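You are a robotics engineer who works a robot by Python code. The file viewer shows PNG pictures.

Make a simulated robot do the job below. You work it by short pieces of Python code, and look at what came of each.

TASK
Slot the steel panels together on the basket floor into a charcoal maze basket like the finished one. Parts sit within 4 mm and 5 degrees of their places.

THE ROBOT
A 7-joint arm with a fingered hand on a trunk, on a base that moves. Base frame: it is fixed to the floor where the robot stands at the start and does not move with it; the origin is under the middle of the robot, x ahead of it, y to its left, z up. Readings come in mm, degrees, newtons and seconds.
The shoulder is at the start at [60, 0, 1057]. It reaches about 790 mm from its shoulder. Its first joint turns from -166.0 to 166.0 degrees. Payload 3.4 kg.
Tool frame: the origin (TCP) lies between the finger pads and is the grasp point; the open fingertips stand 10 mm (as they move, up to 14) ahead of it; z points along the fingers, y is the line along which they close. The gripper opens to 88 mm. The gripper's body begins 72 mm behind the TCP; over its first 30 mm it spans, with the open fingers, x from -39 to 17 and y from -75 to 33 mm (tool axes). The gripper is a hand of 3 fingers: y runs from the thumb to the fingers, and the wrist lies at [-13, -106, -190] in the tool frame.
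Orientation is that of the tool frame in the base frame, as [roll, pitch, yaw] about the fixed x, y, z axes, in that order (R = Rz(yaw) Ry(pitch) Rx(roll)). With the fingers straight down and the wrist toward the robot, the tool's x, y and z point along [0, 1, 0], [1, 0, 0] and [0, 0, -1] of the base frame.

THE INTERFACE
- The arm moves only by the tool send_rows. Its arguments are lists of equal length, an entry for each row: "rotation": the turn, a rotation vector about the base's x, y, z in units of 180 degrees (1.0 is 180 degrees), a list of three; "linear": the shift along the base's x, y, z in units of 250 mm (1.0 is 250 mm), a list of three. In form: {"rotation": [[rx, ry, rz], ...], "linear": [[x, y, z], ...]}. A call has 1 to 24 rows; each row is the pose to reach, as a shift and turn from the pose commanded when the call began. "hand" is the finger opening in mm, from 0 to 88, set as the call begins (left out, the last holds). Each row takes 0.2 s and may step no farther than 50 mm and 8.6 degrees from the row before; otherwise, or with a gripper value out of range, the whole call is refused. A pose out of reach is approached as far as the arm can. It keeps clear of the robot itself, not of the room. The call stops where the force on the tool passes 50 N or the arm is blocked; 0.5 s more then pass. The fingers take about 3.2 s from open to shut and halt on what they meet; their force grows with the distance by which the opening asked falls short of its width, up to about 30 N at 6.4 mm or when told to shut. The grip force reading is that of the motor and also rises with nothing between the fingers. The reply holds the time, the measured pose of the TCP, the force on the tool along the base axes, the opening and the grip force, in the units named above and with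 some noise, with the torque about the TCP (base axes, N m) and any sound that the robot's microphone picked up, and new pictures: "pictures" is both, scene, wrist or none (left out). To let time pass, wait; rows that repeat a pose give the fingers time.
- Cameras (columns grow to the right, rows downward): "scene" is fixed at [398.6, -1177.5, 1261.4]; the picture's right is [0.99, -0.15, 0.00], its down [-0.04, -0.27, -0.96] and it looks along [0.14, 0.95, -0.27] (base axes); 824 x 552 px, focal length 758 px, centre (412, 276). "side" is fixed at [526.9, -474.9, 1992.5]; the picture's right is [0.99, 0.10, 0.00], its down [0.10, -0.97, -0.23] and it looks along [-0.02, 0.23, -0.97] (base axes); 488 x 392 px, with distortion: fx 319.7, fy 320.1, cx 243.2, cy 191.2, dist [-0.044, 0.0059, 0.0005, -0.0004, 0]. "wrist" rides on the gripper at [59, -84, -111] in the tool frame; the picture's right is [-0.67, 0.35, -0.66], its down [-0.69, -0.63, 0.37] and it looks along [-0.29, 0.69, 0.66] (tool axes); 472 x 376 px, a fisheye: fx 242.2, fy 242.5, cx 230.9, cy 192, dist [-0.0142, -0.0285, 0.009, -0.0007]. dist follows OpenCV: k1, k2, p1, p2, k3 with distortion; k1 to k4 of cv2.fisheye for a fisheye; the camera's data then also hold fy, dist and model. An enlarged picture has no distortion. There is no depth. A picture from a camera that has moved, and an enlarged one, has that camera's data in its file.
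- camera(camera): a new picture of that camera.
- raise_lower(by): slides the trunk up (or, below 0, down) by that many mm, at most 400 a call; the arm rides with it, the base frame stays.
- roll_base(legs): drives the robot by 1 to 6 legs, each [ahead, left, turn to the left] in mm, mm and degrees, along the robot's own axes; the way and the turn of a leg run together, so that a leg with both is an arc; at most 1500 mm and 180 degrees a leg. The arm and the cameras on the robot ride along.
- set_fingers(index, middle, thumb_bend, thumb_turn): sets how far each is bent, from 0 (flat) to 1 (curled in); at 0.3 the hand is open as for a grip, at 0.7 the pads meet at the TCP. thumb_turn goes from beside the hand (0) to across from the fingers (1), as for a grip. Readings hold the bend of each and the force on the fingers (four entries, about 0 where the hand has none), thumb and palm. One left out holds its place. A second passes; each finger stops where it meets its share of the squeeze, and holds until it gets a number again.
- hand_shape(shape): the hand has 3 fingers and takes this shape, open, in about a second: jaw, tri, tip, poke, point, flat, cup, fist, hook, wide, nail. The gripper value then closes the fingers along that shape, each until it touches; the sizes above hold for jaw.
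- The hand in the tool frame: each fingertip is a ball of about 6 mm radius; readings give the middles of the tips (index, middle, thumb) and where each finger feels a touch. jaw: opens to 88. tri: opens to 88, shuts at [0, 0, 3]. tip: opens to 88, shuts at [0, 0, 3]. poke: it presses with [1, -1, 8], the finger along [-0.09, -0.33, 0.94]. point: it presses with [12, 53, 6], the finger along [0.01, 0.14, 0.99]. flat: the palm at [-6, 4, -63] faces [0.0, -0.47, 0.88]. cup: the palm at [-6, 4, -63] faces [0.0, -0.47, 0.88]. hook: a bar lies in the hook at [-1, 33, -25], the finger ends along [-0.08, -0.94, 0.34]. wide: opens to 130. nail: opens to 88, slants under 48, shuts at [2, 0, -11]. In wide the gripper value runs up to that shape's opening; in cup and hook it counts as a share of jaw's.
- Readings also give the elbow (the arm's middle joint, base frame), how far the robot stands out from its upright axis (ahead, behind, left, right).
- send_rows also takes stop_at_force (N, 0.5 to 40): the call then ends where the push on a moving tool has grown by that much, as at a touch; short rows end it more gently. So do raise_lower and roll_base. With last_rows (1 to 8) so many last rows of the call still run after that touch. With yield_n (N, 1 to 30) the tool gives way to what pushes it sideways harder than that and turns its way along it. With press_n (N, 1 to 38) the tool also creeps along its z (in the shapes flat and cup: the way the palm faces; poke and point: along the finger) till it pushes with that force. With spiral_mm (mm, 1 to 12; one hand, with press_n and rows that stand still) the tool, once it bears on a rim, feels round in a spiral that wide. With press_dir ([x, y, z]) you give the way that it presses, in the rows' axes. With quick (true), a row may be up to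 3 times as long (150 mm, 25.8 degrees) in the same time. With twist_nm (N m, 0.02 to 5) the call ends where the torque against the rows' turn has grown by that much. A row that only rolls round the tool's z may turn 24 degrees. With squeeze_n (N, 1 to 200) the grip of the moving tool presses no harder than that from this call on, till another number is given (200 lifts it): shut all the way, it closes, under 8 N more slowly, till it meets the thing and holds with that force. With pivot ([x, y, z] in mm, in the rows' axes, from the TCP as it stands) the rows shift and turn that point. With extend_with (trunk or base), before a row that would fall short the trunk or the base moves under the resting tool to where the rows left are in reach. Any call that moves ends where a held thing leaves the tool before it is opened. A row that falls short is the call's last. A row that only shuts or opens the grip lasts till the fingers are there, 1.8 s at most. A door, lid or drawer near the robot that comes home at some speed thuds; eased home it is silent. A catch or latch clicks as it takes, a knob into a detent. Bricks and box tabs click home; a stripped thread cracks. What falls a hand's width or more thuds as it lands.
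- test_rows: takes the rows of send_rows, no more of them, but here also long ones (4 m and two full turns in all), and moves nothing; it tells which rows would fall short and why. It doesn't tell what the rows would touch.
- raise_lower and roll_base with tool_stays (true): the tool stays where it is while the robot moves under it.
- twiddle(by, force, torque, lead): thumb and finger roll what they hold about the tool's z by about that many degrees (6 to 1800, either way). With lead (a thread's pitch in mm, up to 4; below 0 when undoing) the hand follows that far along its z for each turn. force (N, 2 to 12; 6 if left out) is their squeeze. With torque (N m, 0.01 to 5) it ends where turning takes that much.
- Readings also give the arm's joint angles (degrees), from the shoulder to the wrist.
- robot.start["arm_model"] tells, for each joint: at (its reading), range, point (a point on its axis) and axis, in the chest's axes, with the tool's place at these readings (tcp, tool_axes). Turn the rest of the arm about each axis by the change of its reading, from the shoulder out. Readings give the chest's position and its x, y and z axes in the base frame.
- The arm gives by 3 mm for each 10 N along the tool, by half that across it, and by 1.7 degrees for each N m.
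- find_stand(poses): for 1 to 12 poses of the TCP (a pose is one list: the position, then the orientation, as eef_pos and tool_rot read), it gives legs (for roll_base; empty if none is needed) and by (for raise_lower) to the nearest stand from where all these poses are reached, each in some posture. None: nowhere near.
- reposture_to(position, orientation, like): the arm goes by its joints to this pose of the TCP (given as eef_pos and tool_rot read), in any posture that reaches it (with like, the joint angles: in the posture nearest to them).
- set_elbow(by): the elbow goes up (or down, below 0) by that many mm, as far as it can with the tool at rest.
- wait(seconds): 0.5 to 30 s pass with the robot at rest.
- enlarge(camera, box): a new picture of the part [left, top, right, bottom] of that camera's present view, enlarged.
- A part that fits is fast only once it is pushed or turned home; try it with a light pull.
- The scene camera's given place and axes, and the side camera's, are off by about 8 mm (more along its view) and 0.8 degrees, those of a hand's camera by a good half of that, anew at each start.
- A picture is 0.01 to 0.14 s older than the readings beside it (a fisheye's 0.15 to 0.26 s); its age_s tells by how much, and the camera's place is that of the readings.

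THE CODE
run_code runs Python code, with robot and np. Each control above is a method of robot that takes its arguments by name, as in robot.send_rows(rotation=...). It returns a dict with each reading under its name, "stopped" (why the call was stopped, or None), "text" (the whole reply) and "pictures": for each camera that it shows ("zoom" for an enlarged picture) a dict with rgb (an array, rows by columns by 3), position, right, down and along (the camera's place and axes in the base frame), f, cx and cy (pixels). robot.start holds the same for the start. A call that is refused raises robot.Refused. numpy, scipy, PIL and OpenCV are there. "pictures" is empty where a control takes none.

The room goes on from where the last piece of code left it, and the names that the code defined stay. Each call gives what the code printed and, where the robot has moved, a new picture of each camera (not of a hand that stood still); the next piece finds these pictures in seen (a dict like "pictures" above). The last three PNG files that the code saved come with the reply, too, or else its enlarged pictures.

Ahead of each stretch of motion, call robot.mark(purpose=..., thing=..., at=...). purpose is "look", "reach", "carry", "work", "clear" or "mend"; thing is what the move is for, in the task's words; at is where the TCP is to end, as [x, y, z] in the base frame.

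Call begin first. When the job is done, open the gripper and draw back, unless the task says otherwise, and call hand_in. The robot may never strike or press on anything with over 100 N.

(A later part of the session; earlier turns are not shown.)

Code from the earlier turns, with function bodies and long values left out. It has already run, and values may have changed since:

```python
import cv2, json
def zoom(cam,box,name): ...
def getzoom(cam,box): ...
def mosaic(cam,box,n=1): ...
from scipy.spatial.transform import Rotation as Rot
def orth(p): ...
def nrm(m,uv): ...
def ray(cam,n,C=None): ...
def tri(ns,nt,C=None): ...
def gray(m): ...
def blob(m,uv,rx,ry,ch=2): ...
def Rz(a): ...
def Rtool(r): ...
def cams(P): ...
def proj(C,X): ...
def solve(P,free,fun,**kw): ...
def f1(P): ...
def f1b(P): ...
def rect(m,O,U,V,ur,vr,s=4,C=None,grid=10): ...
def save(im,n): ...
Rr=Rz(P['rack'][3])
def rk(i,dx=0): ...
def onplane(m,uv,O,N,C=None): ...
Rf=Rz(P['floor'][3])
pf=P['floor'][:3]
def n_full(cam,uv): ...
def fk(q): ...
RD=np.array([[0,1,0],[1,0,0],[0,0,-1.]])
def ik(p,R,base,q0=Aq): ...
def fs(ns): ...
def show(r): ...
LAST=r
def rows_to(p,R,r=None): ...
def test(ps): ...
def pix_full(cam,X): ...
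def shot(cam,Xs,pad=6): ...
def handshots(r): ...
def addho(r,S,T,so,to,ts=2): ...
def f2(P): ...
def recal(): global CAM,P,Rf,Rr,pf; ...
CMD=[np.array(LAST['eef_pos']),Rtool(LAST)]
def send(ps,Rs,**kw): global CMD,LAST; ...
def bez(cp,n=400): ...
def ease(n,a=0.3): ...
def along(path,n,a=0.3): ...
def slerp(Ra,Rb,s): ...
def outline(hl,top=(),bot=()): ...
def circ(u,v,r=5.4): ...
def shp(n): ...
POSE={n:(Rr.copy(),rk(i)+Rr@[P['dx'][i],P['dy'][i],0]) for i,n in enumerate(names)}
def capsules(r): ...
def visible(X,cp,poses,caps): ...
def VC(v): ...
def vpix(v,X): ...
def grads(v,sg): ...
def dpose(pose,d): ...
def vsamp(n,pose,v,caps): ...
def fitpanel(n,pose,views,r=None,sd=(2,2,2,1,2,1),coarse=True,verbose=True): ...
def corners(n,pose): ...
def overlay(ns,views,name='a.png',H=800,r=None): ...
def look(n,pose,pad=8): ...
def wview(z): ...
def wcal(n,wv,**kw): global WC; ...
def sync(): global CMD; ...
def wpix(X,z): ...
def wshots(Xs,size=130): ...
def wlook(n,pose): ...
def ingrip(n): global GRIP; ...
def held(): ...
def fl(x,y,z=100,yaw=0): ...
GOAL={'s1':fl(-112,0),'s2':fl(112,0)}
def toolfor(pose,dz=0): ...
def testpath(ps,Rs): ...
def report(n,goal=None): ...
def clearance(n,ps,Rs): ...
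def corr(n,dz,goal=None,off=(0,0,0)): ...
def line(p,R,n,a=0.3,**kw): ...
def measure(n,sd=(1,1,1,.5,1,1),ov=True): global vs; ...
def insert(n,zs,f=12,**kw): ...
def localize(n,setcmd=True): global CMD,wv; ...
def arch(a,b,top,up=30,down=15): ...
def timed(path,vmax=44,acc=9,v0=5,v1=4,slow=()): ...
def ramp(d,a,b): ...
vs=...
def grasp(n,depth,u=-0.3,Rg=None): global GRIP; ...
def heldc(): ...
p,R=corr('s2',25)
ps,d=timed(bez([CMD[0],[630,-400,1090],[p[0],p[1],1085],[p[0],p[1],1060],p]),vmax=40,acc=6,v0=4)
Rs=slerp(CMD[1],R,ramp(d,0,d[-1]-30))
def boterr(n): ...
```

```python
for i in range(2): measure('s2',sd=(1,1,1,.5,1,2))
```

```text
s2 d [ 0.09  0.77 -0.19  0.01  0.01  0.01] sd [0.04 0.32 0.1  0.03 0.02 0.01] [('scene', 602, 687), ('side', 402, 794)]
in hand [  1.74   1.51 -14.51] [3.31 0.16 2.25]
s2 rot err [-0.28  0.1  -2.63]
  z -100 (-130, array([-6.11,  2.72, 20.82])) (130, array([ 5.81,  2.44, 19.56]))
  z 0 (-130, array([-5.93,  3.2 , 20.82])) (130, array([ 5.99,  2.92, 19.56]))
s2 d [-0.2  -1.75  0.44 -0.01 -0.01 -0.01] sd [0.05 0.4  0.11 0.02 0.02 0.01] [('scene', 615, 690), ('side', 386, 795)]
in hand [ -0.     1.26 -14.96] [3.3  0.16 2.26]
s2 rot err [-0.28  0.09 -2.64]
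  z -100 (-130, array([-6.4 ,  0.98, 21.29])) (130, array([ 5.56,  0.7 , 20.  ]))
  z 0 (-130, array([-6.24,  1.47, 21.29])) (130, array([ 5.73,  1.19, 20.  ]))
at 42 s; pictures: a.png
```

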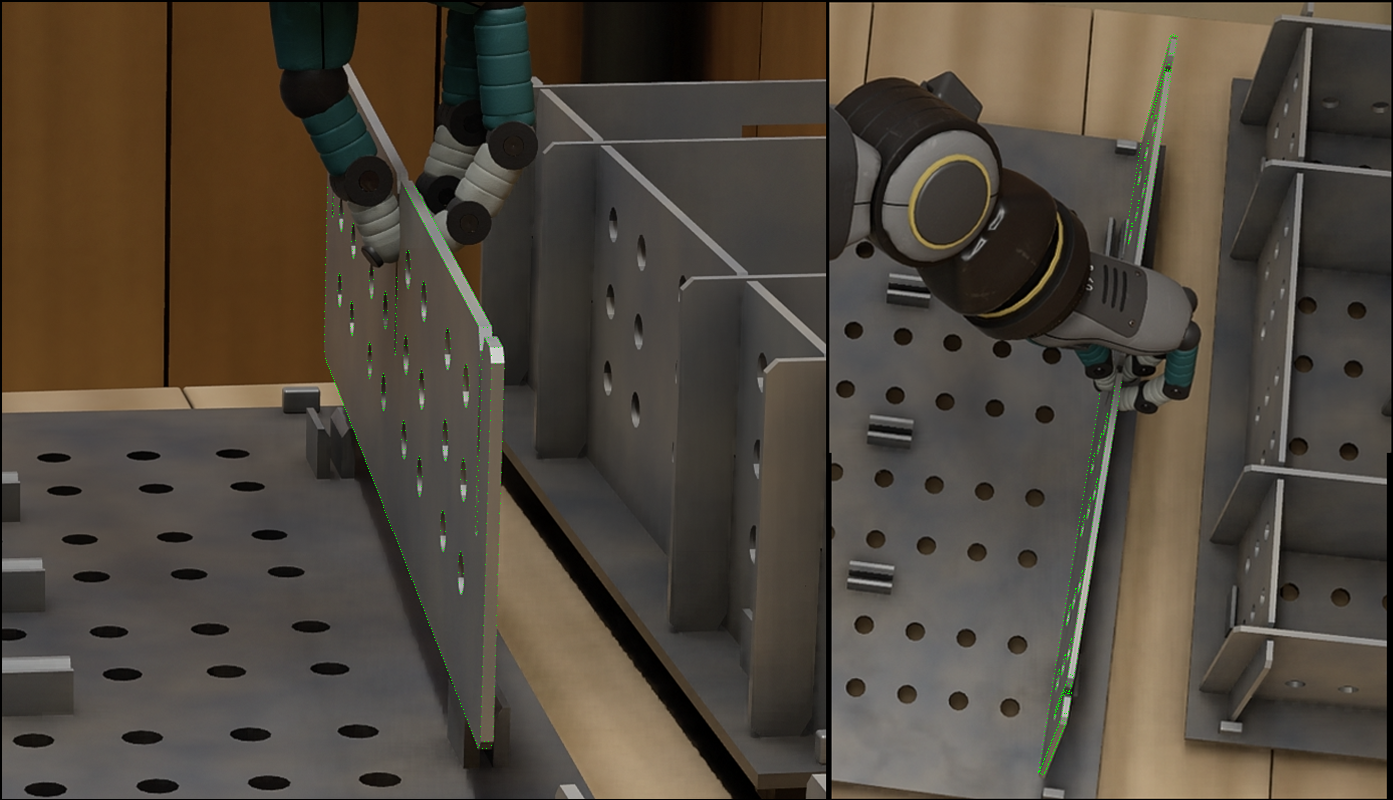

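```python
def wait(s):
    global LAST
    LAST=robot.wait(seconds=s);show(LAST)
wait(1.0);measure('s2',sd=(1,1,1,.5,1,2))
wait(0.6);measure('s2',sd=(1,1,1,.5,1,2))
```

```text
t 43.3 stop None p [642.7  36.1 975.3] rot [176.8   0.5  87.5] F [-1.1  0.5 -8.9] T [ 0.03  0.   -0.01] w 0.0 29.4 q [-78.  35. -46.  89.  -6.  35.  51.] {}
s2 d [-0.27 -1.17  0.32 -0.33 -0.11 -0.11] sd [0.03 0.18 0.07 0.02 0.02 0.01] [('scene', 611, 692), ('side', 511, 794)]
in hand [ -1.05   0.93 -15.29] [ 3.19 -0.18  2.37]
s2 rot err [-0.61 -0.01 -2.75]
  z -100 (-130, array([-6.54, -0.92, 22.56])) (130, array([ 5.94, -1.23, 19.79]))
  z 0 (-130, array([-6.54,  0.15, 22.55])) (130, array([ 5.94, -0.16, 19.78]))
t 43.9 stop None p [642.7  36.1 975.3] rot [176.8   0.5  87.5] F [ 0.4 -0.3 -7.8] T [ 0.    0.01 -0.01] w 0.0 30.0 q [-78.  35. -46.  89.  -6.  35.  51.] {}
s2 d [ 0.01  0.01 -0.01  0.01  0.03 -0.01] sd [0.04 0.25 0.08 0.02 0.02 0.01] [('scene', 606, 692), ('side', 492, 795)]
in hand [ -1.05   0.95 -15.29] [ 3.22 -0.17  2.37]
s2 rot err [-0.6   0.02 -2.76]
  z -100 (-130, array([-6.59, -0.89, 22.53])) (130, array([ 5.93, -1.21, 19.81]))
  z 0 (-130, array([-6.53,  0.15, 22.52])) (130, array([ 5.98, -0.16, 19.8 ]))
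at 44 s; pictures: scene, wrist, side, a.png
```

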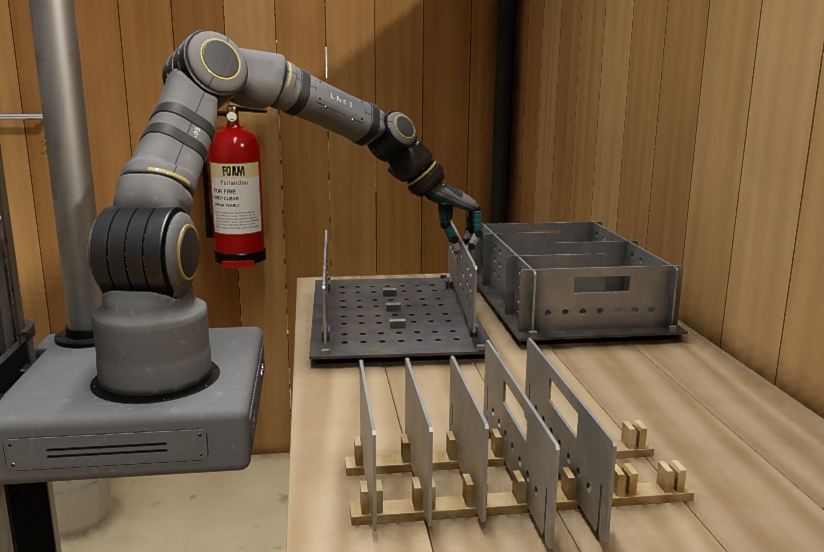

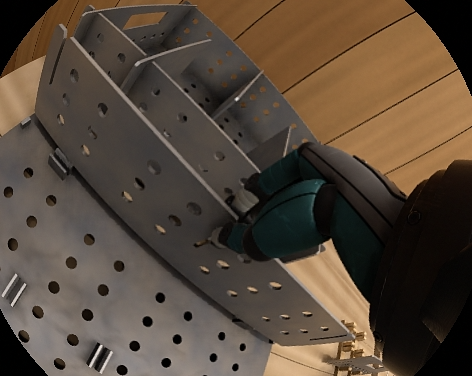

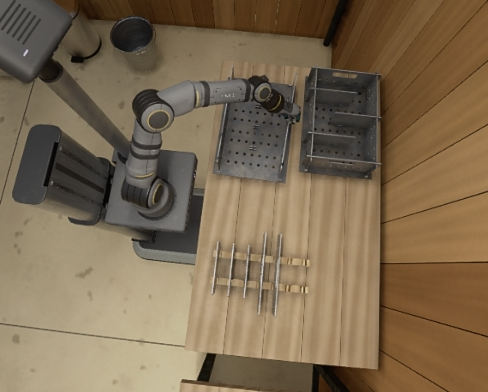

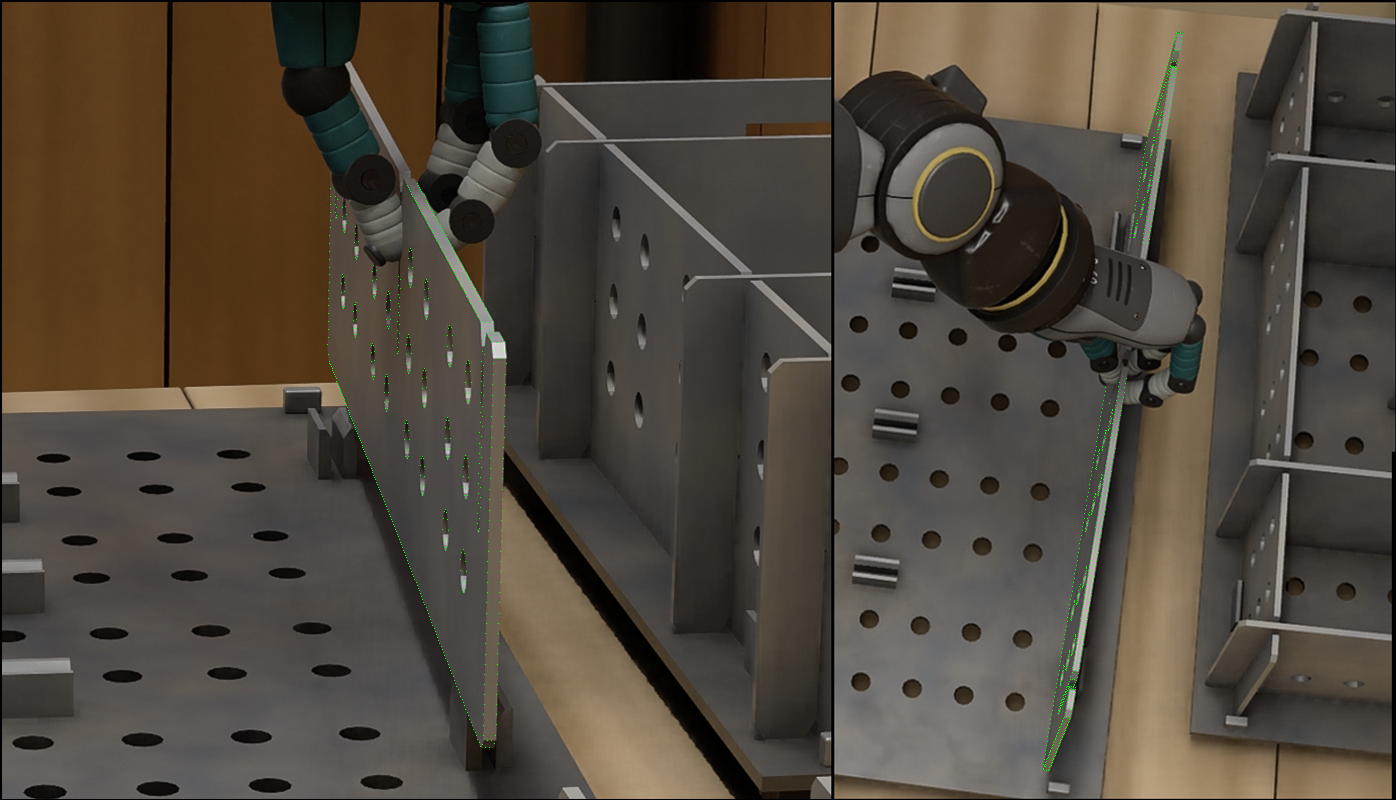

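```python
r=line(*corr('s2',20.5),7,a=0.5)
measure('s2',sd=(1,1,1,.5,1,1.5),ov=False)
def detail(n,views,Xs,name='a.png',w=45,s=5):
    rows=[];caps=capsules(LAST)
    for v in views:
        ims=[];q=vsamp(n,POSE[n],v,caps)[1];big=np.pad(v['rgb'],((200,200),(200,200),(0,0)))
        for X in Xs:
            c=np.round(vpix(v,POSE[n][0]@np.array(X,float)+POSE[n][1])).astype(int)
            im=cv2.resize(big[c[1]-w+200:c[1]+w+200,c[0]-w+200:c[0]+w+200],None,fx=s,fy=s,interpolation=cv2.INTER_CUBIC);im=np.clip(im*1.5,0,255).astype(np.uint8)
            for a in (q-c+w+0.5)*s-0.5: cv2.circle(im,tuple(int(x) for x in np.round(a)),1,(0,255,0),-1)
            ims.append(im)
        rows.append(np.hstack(ims))
    save(np.vstack(rows),name)
detail('s2',vs,[[0,-180,-5],[0,-180,-95],[0,180,-5],[0,180,-95]],w=40,s=4)
```

```text
t 45.5 stop None p [641.3  35.2 973.7] rot [176.9   0.4  90.1] F [ 1.   0.4 -7.7] T [ 0.04 -0.01  0.02] w 0.0 29.9 q [-77.  34. -44.  91.  -7.  33.  48.] {}
s2 d [ 0.57 -0.45  1.35 -0.1   0.   -0.06] sd [0.03 0.16 0.06 0.02 0.02 0.01] [('scene', 646, 719), ('side', 518, 792)]
in hand [ -1.48   1.58 -16.61] [ 3.23 -0.26  2.43]
s2 rot err [-0.6   0.11 -0.21]
  z -100 (-130, array([-1.68, -2.42, 22.28])) (130, array([-0.71, -2.43, 19.56]))
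  z 0 (-130, array([-1.49, -1.37, 22.28])) (130, array([-0.52, -1.39, 19.56]))
at 46 s; pictures: scene, wrist, side, a.png
```

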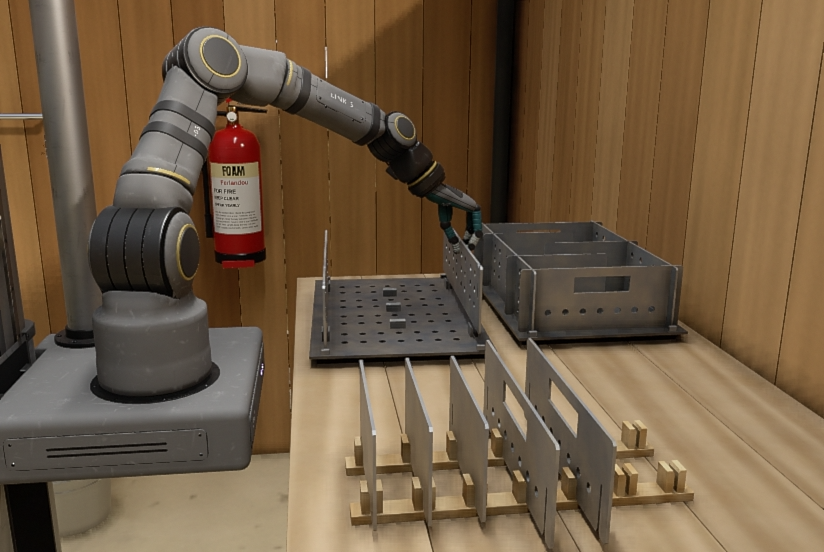

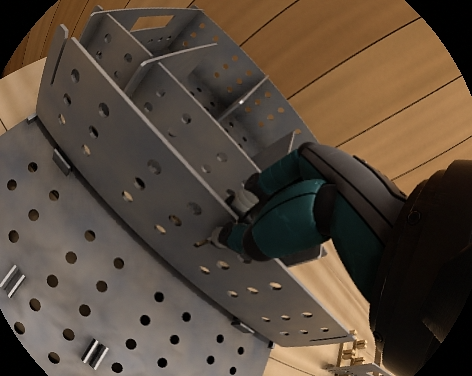

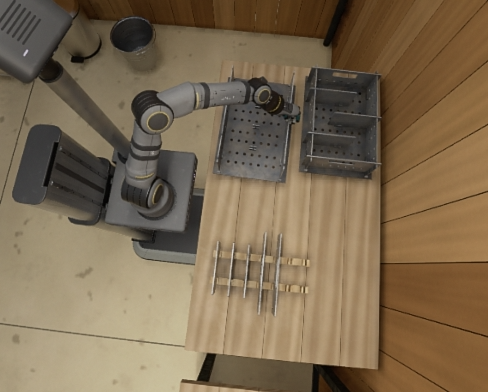

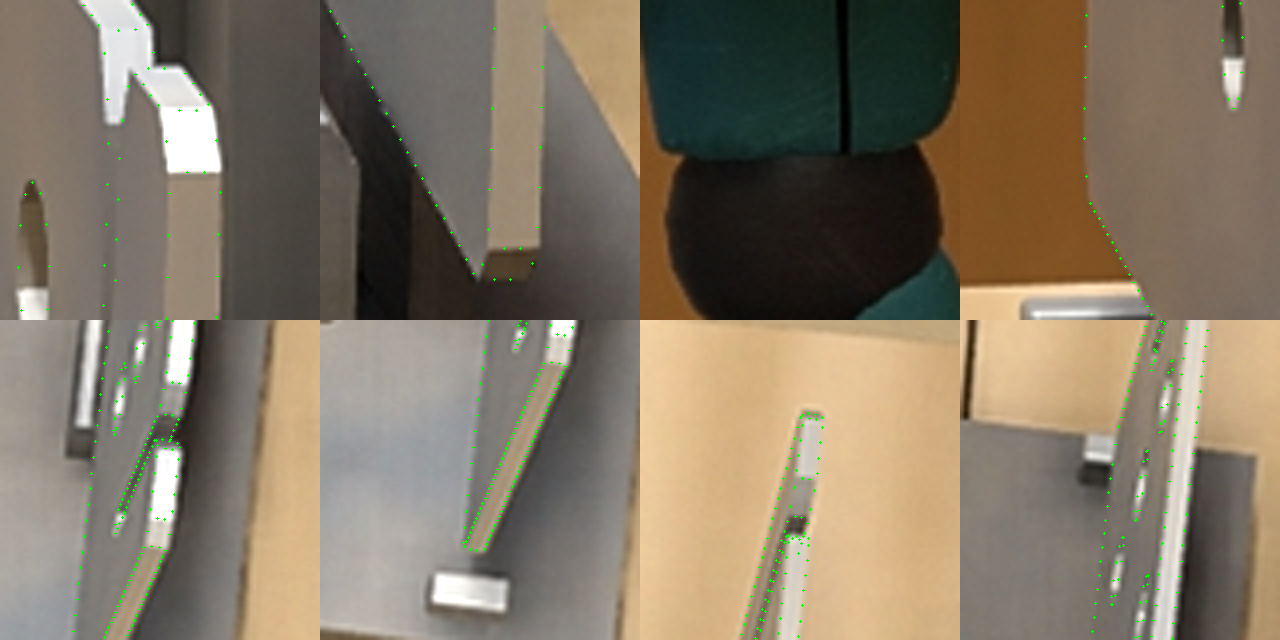

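```python
r=insert('s2',[20,18,14,10,6,2,-1,-3])
measure('s2')
```

```text
time_s: 48.0
eef_pos: [643.0, 36.0, 956.4]
tool_rot: [176.8, -0.4, 90.5]
force: [0.1, -1.7, -3.8]
wrist_torque: [-0.01, -0.01, -0.03]
gripper_width: 0.0
grasp_force: 29.6
shape: jaw
bend: [0.71, 0.71, 0.73, 1.0]
finger forces: [17.9, 12.1, 0.1, 0.0, 35.1, 0.0]
fingertips: [[5.2, 4.3, 3.3], [-9.3, 4.9, 2.8], [-0.4, -3.8, 1.8]]
touch: [[4.6, 2.2, 3.4], [-9.9, 1.2, 3.3], [-0.8, -1.4, 2.3]]
joint angles: [-75.9, 35.6, -43.3, 92.3, -5.8, 29.2, 48.5]
elbow: [272.1, -119.1, 1254.7]
joints allow a turn about the tool's z of: [70.0, -130.0]
trunk travel left (down, up): [-530.0, 60.0]
robot x, y, heading: [143.3, -276.1, -0.7]
stands out: [533.0, 270.0, 392.0, 273.0]
chest position: [143.5, -275.8, 1056.9]
chest axes: [[1.0, -0.0096, 0.0001], [0.0096, 1.0, -0.0012], [-0.0001, 0.0012, 1.0]]
stopped in row 8: the force on the tool changed by as much as was asked; the commanded pose now lies on the row's line, as far along as the tool got
t 48.0 stop stopped in row 8: the force on the tool changed by as much as was asked; the commanded pose now lies on the row's line, as far along as the tool got p [643.   36.  956.4] rot [176.8  -0.4  90.5] F [ 0.1 -1.7 -3.8] T [-0.01 -0.01 -0.03] w 0.0 29.6 q [-76.  36. -43.  92.  -6.  29.  48.] {}
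s2 d [ 0.35  0.2  -0.98  0.6   0.61 -0.21] sd [0.03 0.15 0.06 0.02 0.03 0.01] [('scene', 564, 716), ('side', 519, 798)]
in hand [ -1.52   2.08 -15.6 ] [3.83 0.35 2.65]
s2 rot err [ 0.8   0.65 -0.02]
  z -100 (-130, array([0.02, 0.66, 0.81])) (130, array([0.13, 0.64, 4.46]))
  z 0 (-130, array([ 1.16, -0.74,  0.79])) (130, array([ 1.27, -0.77,  4.44]))
at 48 s; pictures: scene, wrist, side, a.png
```

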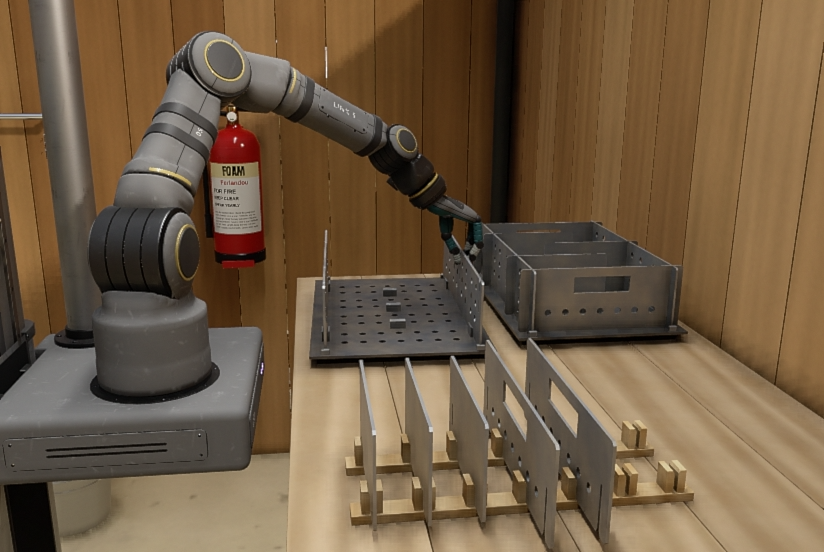

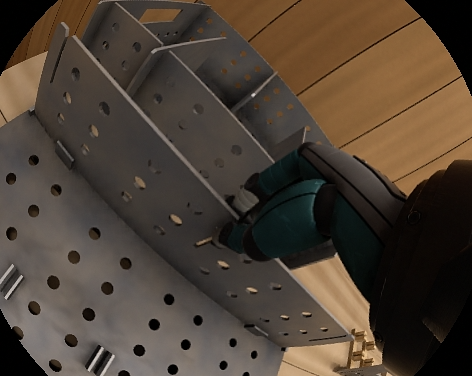

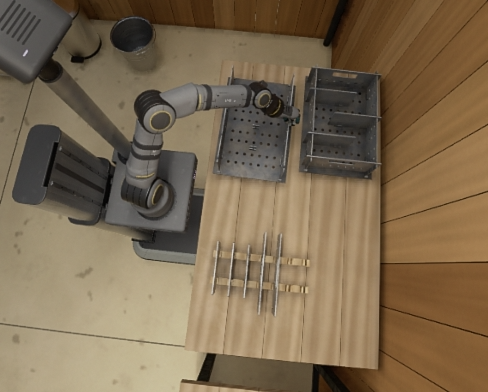

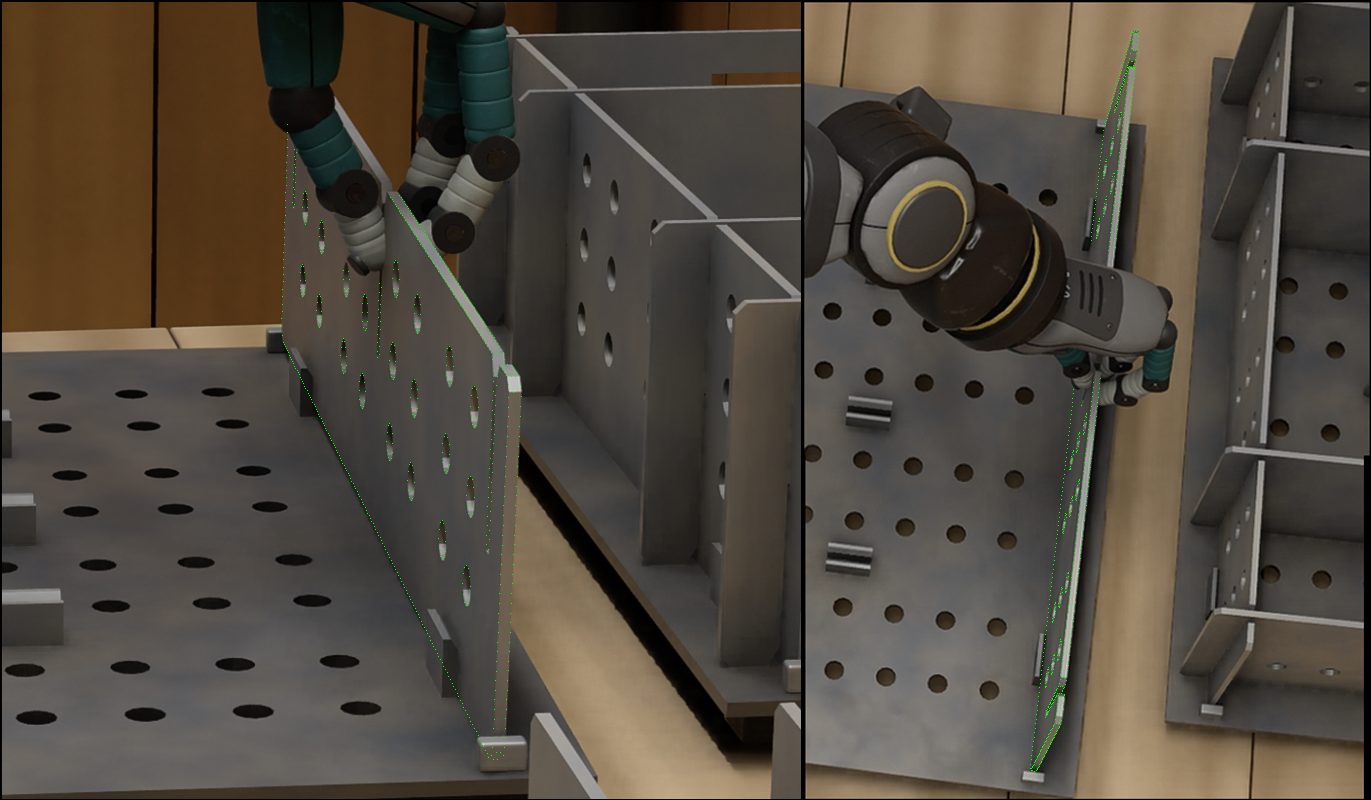

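```python
a=CMD[0].copy();Rn=Rot.from_rotvec(np.radians(Rf@[-0.4,-0.3,0])).as_matrix()@CMD[1]
r=send([a+Rf@[-0.5,-0.9,-0.8],a+Rf@[-0.8,-1.0,-2.5],a+Rf@[-0.8,-0.6,-4.3]],slerp(CMD[1],Rn,(.5,1,1)),stop_at_force=14)
measure('s2')
```

```text
t 48.9 stop None p [642.8  35.5 955.6] rot [176.8   0.1  90.5] F [-0.3 -2.   2.1] T [ 0.02 -0.02 -0.03] w 0.0 29.3 q [-76.  36. -44.  92.  -6.  30.  49.] {}
s2 d [-0.61  0.88  0.62  0.5  -0.58  0.  ] sd [0.03 0.17 0.07 0.02 0.03 0.01] [('scene', 555, 712), ('side', 495, 797)]
in hand [ -0.79   1.34 -16.28] [3.23 0.84 2.67]
s2 rot err [ 0.81  0.05 -0.02]
  z -100 (-130, array([0.08, 1.  , 0.64])) (130, array([0.19, 0.98, 4.31]))
  z 0 (-130, array([ 0.16, -0.41,  0.63])) (130, array([ 0.27, -0.43,  4.3 ]))
at 49 s; pictures: scene, wrist, side, a.png
```

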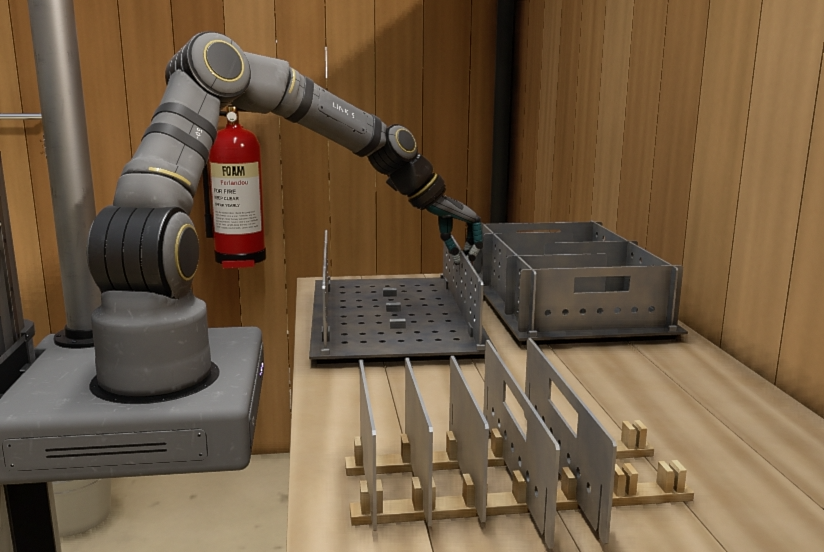

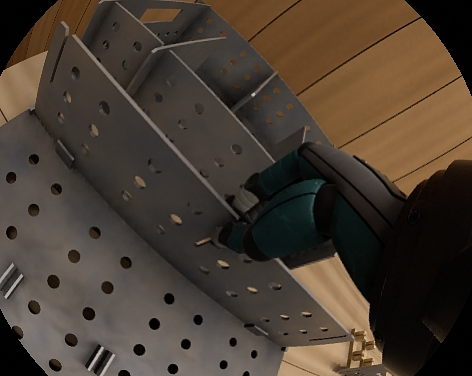

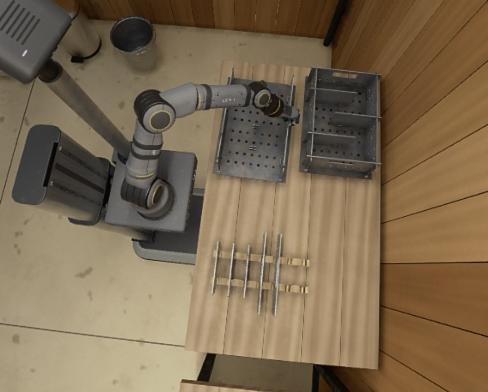

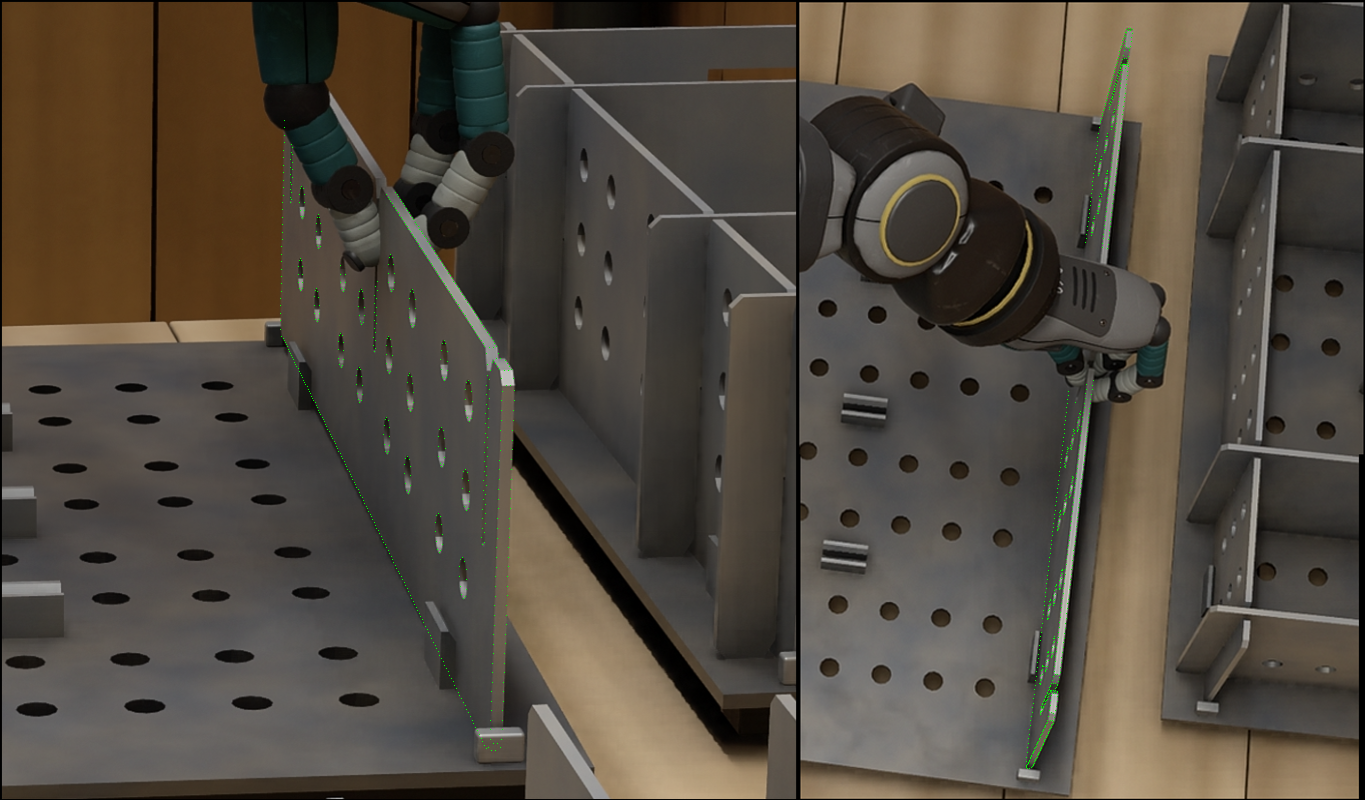

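```python
a=CMD[0].copy()
r=send([a+Rf@[0,-1.2,0.4],a+Rf@[0,-2.4,0.6],a+Rf@[0,-3.2,0.4]],[CMD[1]]*3)
measure('s2')
```

```text
t 49.7 stop None p [642.2  35.2 953.5] rot [176.8   0.1  90.6] F [ 0.4  5.  -2.3] T [-0.02 -0.03 -0.02] w 0.0 30.1 q [-76.  36. -44.  93.  -6.  29.  49.] {}
s2 d [-0.41  0.1  -0.46 -0.8  -0.56 -0.05] sd [0.04 0.22 0.08 0.02 0.03 0.01] [('scene', 601, 721), ('side', 481, 796)]
in hand [ -0.37   0.73 -15.86] [2.69 0.03 2.69]
s2 rot err [ 0.01 -0.51  0.03]
  z -100 (-130, array([-0.02, -0.33, -0.12])) (130, array([-0.14, -0.33, -0.06]))
  z 0 (-130, array([-0.91, -0.36, -0.12])) (130, array([-1.04, -0.36, -0.06]))
at 50 s; pictures: scene, wrist, side, a.png
```

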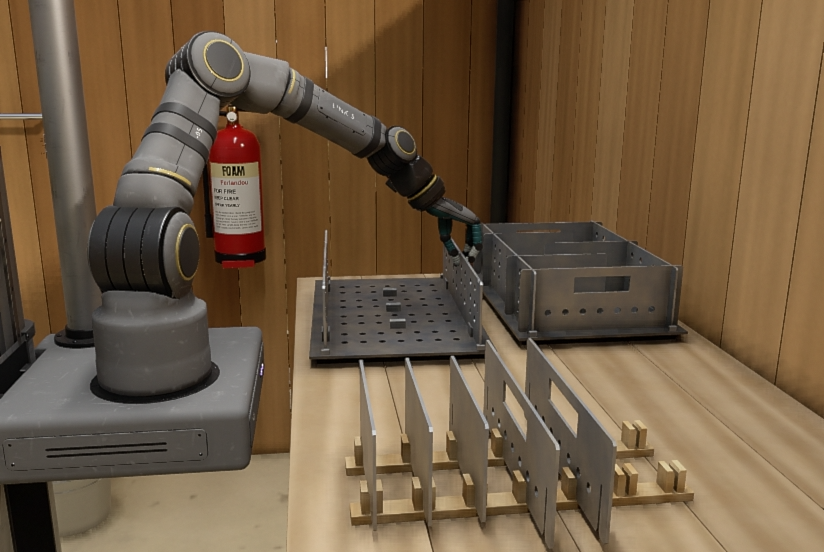

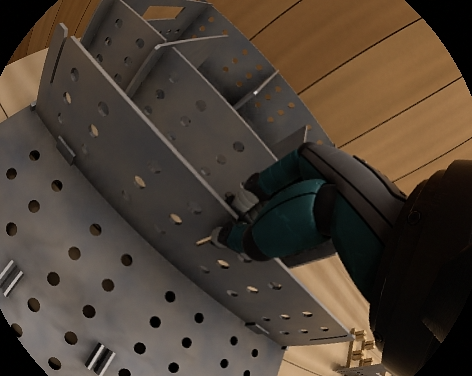

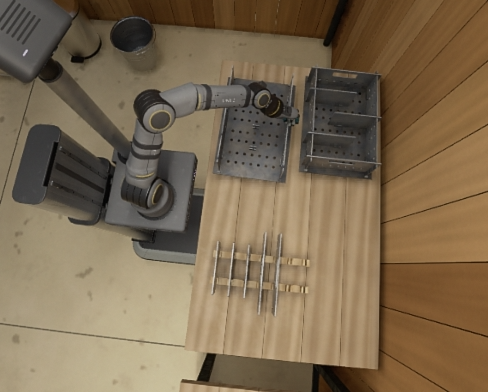

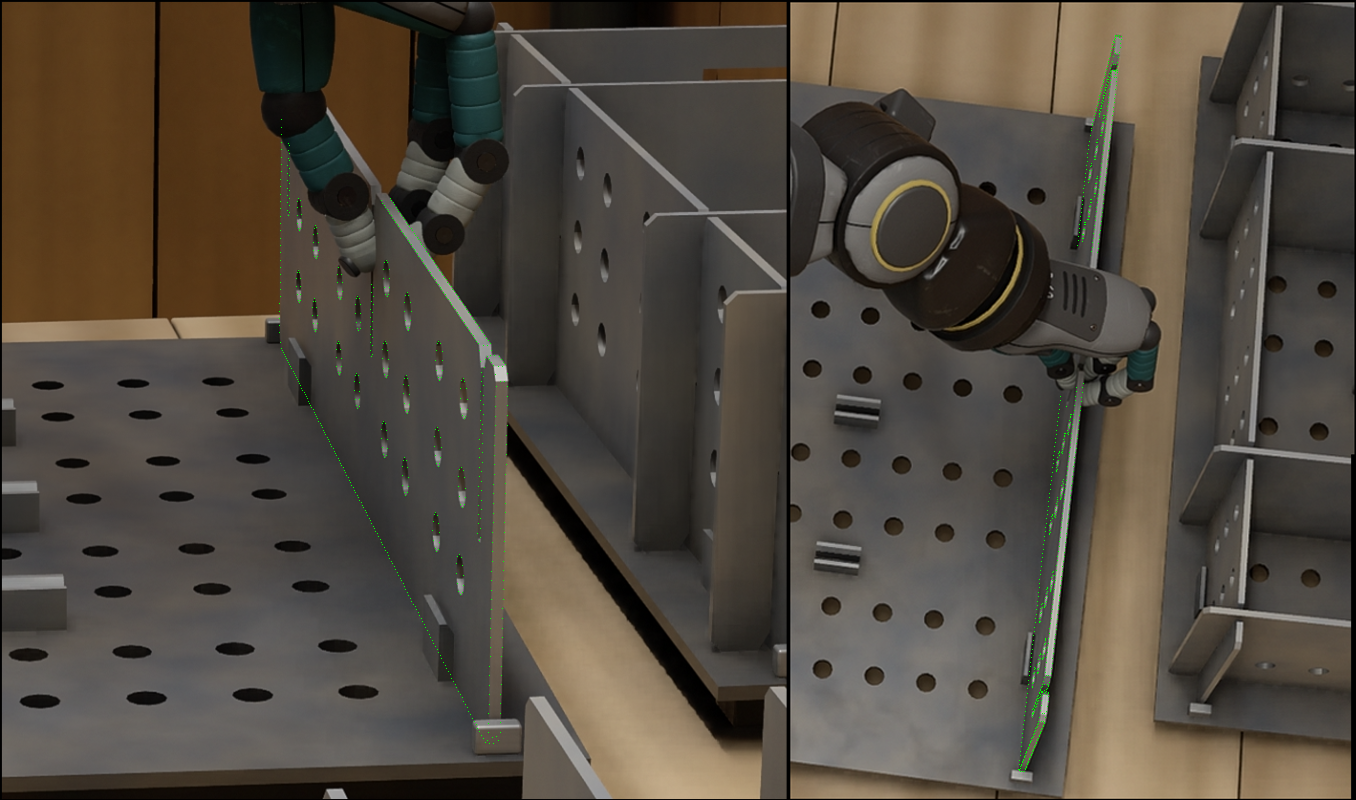

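```python
def release_and_go(n,thing,nxt,nthing,depth,relief=(0,0,0),top=1040):
    global vs
    robot.mark(purpose='clear',thing=thing,at=(CMD[0]+[0,0,40]).tolist())
    r=send([CMD[0]+Rf@np.array(relief,float)],[CMD[1]],hand=24)
    if r['gripper_width']<15: print('not open');return
    localize(n)
    tgt=POSE[nxt][1]+[0,0,24]
    ps,d=timed(arch(CMD[0],tgt,top,30,5),vmax=46,acc=11);Rs=slerp(CMD[1],Rr@RD,ramp(d,35,d[-1]-10));print(len(ps))
    if testpath(ps,Rs):
        robot.mark(purpose='reach',thing=nthing,at=(POSE[nxt][1]+[0,0,-depth]).tolist())
        r=send(ps,Rs)
        localize(nxt);print(POSE[nxt][1])
        vs=look(n,POSE[n]);POSE[n]=fitpanel(n,POSE[n],vs,sd=(1,1,.5,.2,1,.2));report(n);overlay([n],vs,H=600)
release_and_go('s2','long steel panel with three slots','e2','end steel panel',4.5,relief=(0.5,0.8,-0.8))
print('far',test([([645,-488,956],0),([645,-488,1085],0),([538,211,1085],88),([538,211,960],88)]))
print('near',test([([645,-488,956],0),([645,-488,1085],0),([525,-133,1085],88),([525,-133,960],88)]))
print('near-',test([([645,-488,956],0),([645,-488,1085],0),([525,-133,1085],-92),([525,-133,960],-92)]))
print('bfar',test([([445,-488,945],0),([445,-488,1075],0),([490,127,1075],88),([490,127,950],88)]))
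print('bnear',test([([495,-488,945],0),([495,-488,1075],0),([483,-45,1075],88),([483,-45,950],88)]))
print('bmid',test([([545,-488,945],0),([545,-488,1075],0),([576,37,1070],-92),([576,37,950],-92)]))
```

```text
t 51.1 stop None p [643.   34.  950.3] rot [176.7   0.1  90.6] F [ 0.1  0.1 -0.4] T [ 0.01 -0.02  0.02] w 22.9 0.0 q [-76.  36. -43.  93.  -6.  28.  49.] {}
s2 d [ 0.32  1.76  1.49  0.13  0.67 -0.03] sd [0.03 0.04 0.04 0.02 0.03 0.01] [('wrist', 187, 234), ('wrist', 238, 279), ('wrist', 195, 223), ('wrist', 289, 359)]
true tool [643.99  34.5  947.52] [175.95   0.17  90.55] minus cmd [ 1.4   1.48 -4.18] [-0.15 -0.57  0.05] minus reading [ 0.99  0.5  -2.78]
16
every row is in reach max step 45.9
t 55.0 stop None p [ 642.8 -491.1  985.8] rot [-179.4   -0.3   90. ] F [ 0.2  0.1 -0.4] T [0.01 0.   0.02] w 23.4 0.1 q [ -8.  26. -51. 100.  61.  47. -73.] {}
e2 d [-2.11  1.95  2.76  0.07 -0.05 -0.05] sd [0.03 0.05 0.06 0.03 0.02 0.02] [('wrist', 269, 292), ('wrist', 321, 353), ('wrist', 336, 366), ('wrist', 291, 314)]
true tool [ 646.49 -491.1   983.21] [-179.63   -0.23   89.99] minus cmd [ 1.5  -3.17 -1.23] [0.23 0.37 0.13] minus reading [ 3.69 -0.   -2.59]
[ 644.99 -487.93  960.44]
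s2 d [ 0.78 -0.2   0.08 -0.    0.58 -0.  ] sd [0.03 0.14 0.05 0.02 0.03 0.01] [('scene', 793, 923), ('side', 618, 1008)]
s2 rot err [0.01 0.07 0.03]
  z -100 (-130, array([-0.05, -0.53, -0.03])) (130, array([-0.17, -0.53,  0.02]))
  z 0 (-130, array([ 0.07, -0.55, -0.03])) (130, array([-0.05, -0.55,  0.02]))
far every row is in reach
fingertips at the last pose, as now bent (base frame): [[534.0, 230.0, 958.0], [548.0, 231.0, 958.0], [538.0, 194.0, 959.0]]
near every row is in reach
fingertips at the last pose, as now bent (base frame): [[521.0, -114.0, 958.0], [535.0, -113.0, 958.0], [525.0, -150.0, 959.0]]
near- every row is in reach
fingertips at the last pose, as now bent (base frame): [[530.0, -148.0, 958.0], [516.0, -149.0, 958.0], [526.0, -112.0, 959.0]]
bfar every row is in reach
fingertips at the last pose, as now bent (base frame): [[486.0, 146.0, 948.0], [500.0, 147.0, 948.0], [490.0, 110.0, 949.0]]
bnear every row is in reach
fingertips at the last pose, as now bent (base frame): [[479.0, -26.0, 948.0], [493.0, -25.0, 948.0], [483.0, -62.0, 949.0]]
bmid would fall short: row 3, 4 (row 3: joint 6 at its end (1 is at the shoulder); short by 44.0 mm and 7.0 degrees; another posture of the arm reaches the last pose; with extend_with the robot looks for a place from which the rows are in reach)
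fingertips at the last pose, as now bent (base frame): [[581.0, 22.0, 948.0], [567.0, 21.0, 948.0], [577.0, 58.0, 949.0]]
at 55 s; pictures: scene, wrist, side, a.png
```

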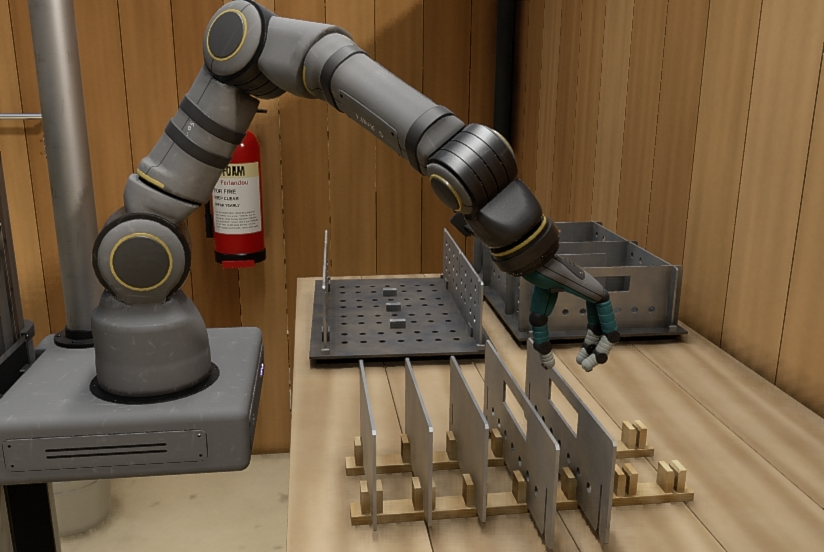

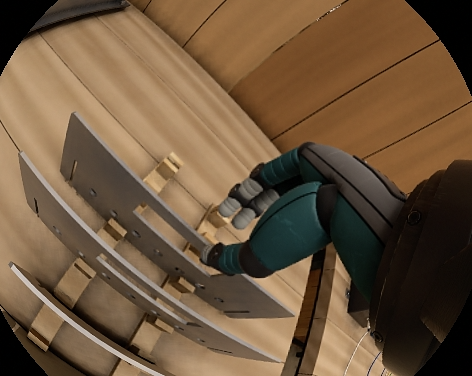

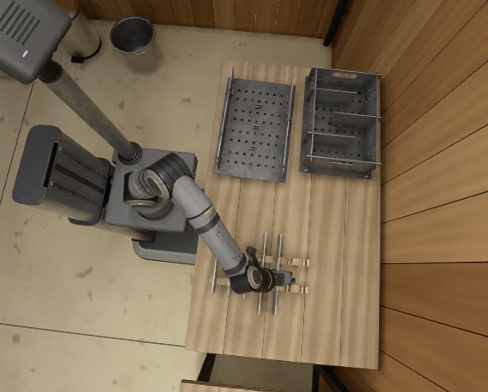

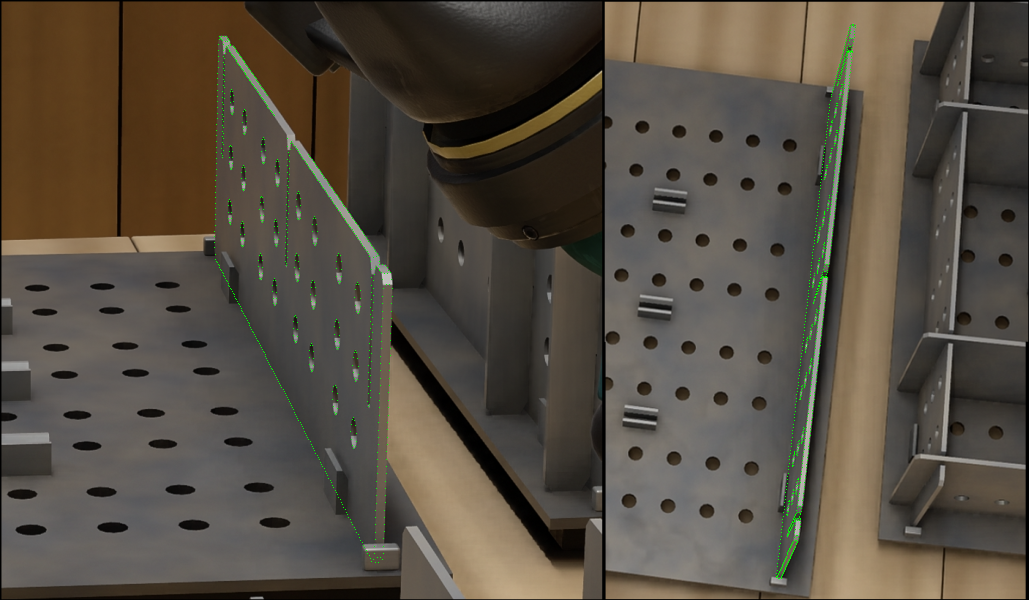

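```python
def slot(n,u,z=-20): return POSE[n][0]@[0,u,z]+POSE[n][1]
def endgoal(u):
    a,b=slot('s1',u),slot('s2',u);d=a-b;yaw=np.degrees(np.arctan2(d[1],d[0]))-90;m=(a+b)/2
    return Rz(yaw),np.array([m[0],m[1],pf[2]+100])
GOAL['e2']=endgoal(172);print(GOAL['e2'][1])
def pick(n,thing,depth,h=128,u=-0.3):
    if not grasp(n,depth,u): return False
    up=CMD[0]+[0,0,h]
    robot.mark(purpose='carry',thing=thing,at=toolfor(GOAL[n])[0].tolist())
    ps,s=along(bez([CMD[0],up]),8,0.45)
    r=send(ps,[CMD[1]]*len(ps));print(r['fingertips'],r['finger forces'])
    measure(n,sd=(1.5,1.5,2,2,2,2))
    return not r['stopped']
pick('e2','end steel panel',5)
```

```text
[537.57 211.08 969.46]
t 56.4 stop None p [ 642.3 -487.5  959.1] rot [-179.5    0.2   90.1] F [ 0.1 -0.5 -0.7] T [0.04 0.01 0.01] w 23.4 0.0 q [ -7.  27. -48. 103.  65.  43. -78.] {}
t 58.2 stop None p [ 642.6 -487.   958.9] rot [-179.5    0.2   90.1] F [ 1.2  0.9 -0.1] T [-0.09 -0.05  0.04] w 0.0 29.6 q [ -7.  27. -48. 103.  65.  43. -78.] {}
[[4.6, 2.9, 4.2], [-8.7, 3.6, 2.9], [-0.5, -4.3, 2.1]] [18.6, 10.5, 0.1, 0.0, 28.4, 0.0] [[4.9, 0.8, 4.7], [-8.7, 1.4, 2.3], [0.4, -1.8, 2.0]]
in hand [-0.94  2.37 -1.56] [-0.42  0.22  0.26]
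t 60.9 stop None p [ 643.  -487.5 1086. ] rot [-179.6    0.1   89.5] F [ 0.  -0.3 -5.4] T [ 0.01 -0.01  0.02] w 0.0 29.6 q [-14.  20. -58.  89.  48.  57. -57.] {}
[[4.5, 3.4, 3.6], [-9.9, 3.5, 2.9], [-0.5, -4.3, 2.1]] [18.0, 9.4, 0.1, 0.0, 27.1, 0.0]
e2 d [-3.44  1.33 -0.61  1.13  4.14 -1.57] sd [0.03 0.07 0.03 0.01 0.02 0.01] [('scene', 612, 648), ('side', 415, 481)]
in hand [-0.01  0.38 -0.88] [3.72 1.36 1.81]
e2 rot err [ -2.3    4.19 -89.93]
  z -100 (-112, array([  11.89, -803.65,  115.37])) (112, array([ 236.84, -580.56,  120.02]))
  z 0 (-112, array([  19.1 , -805.75,  115.09])) (112, array([ 244.05, -582.66,  119.74]))
at 61 s; pictures: scene, wrist, side, a.png
```

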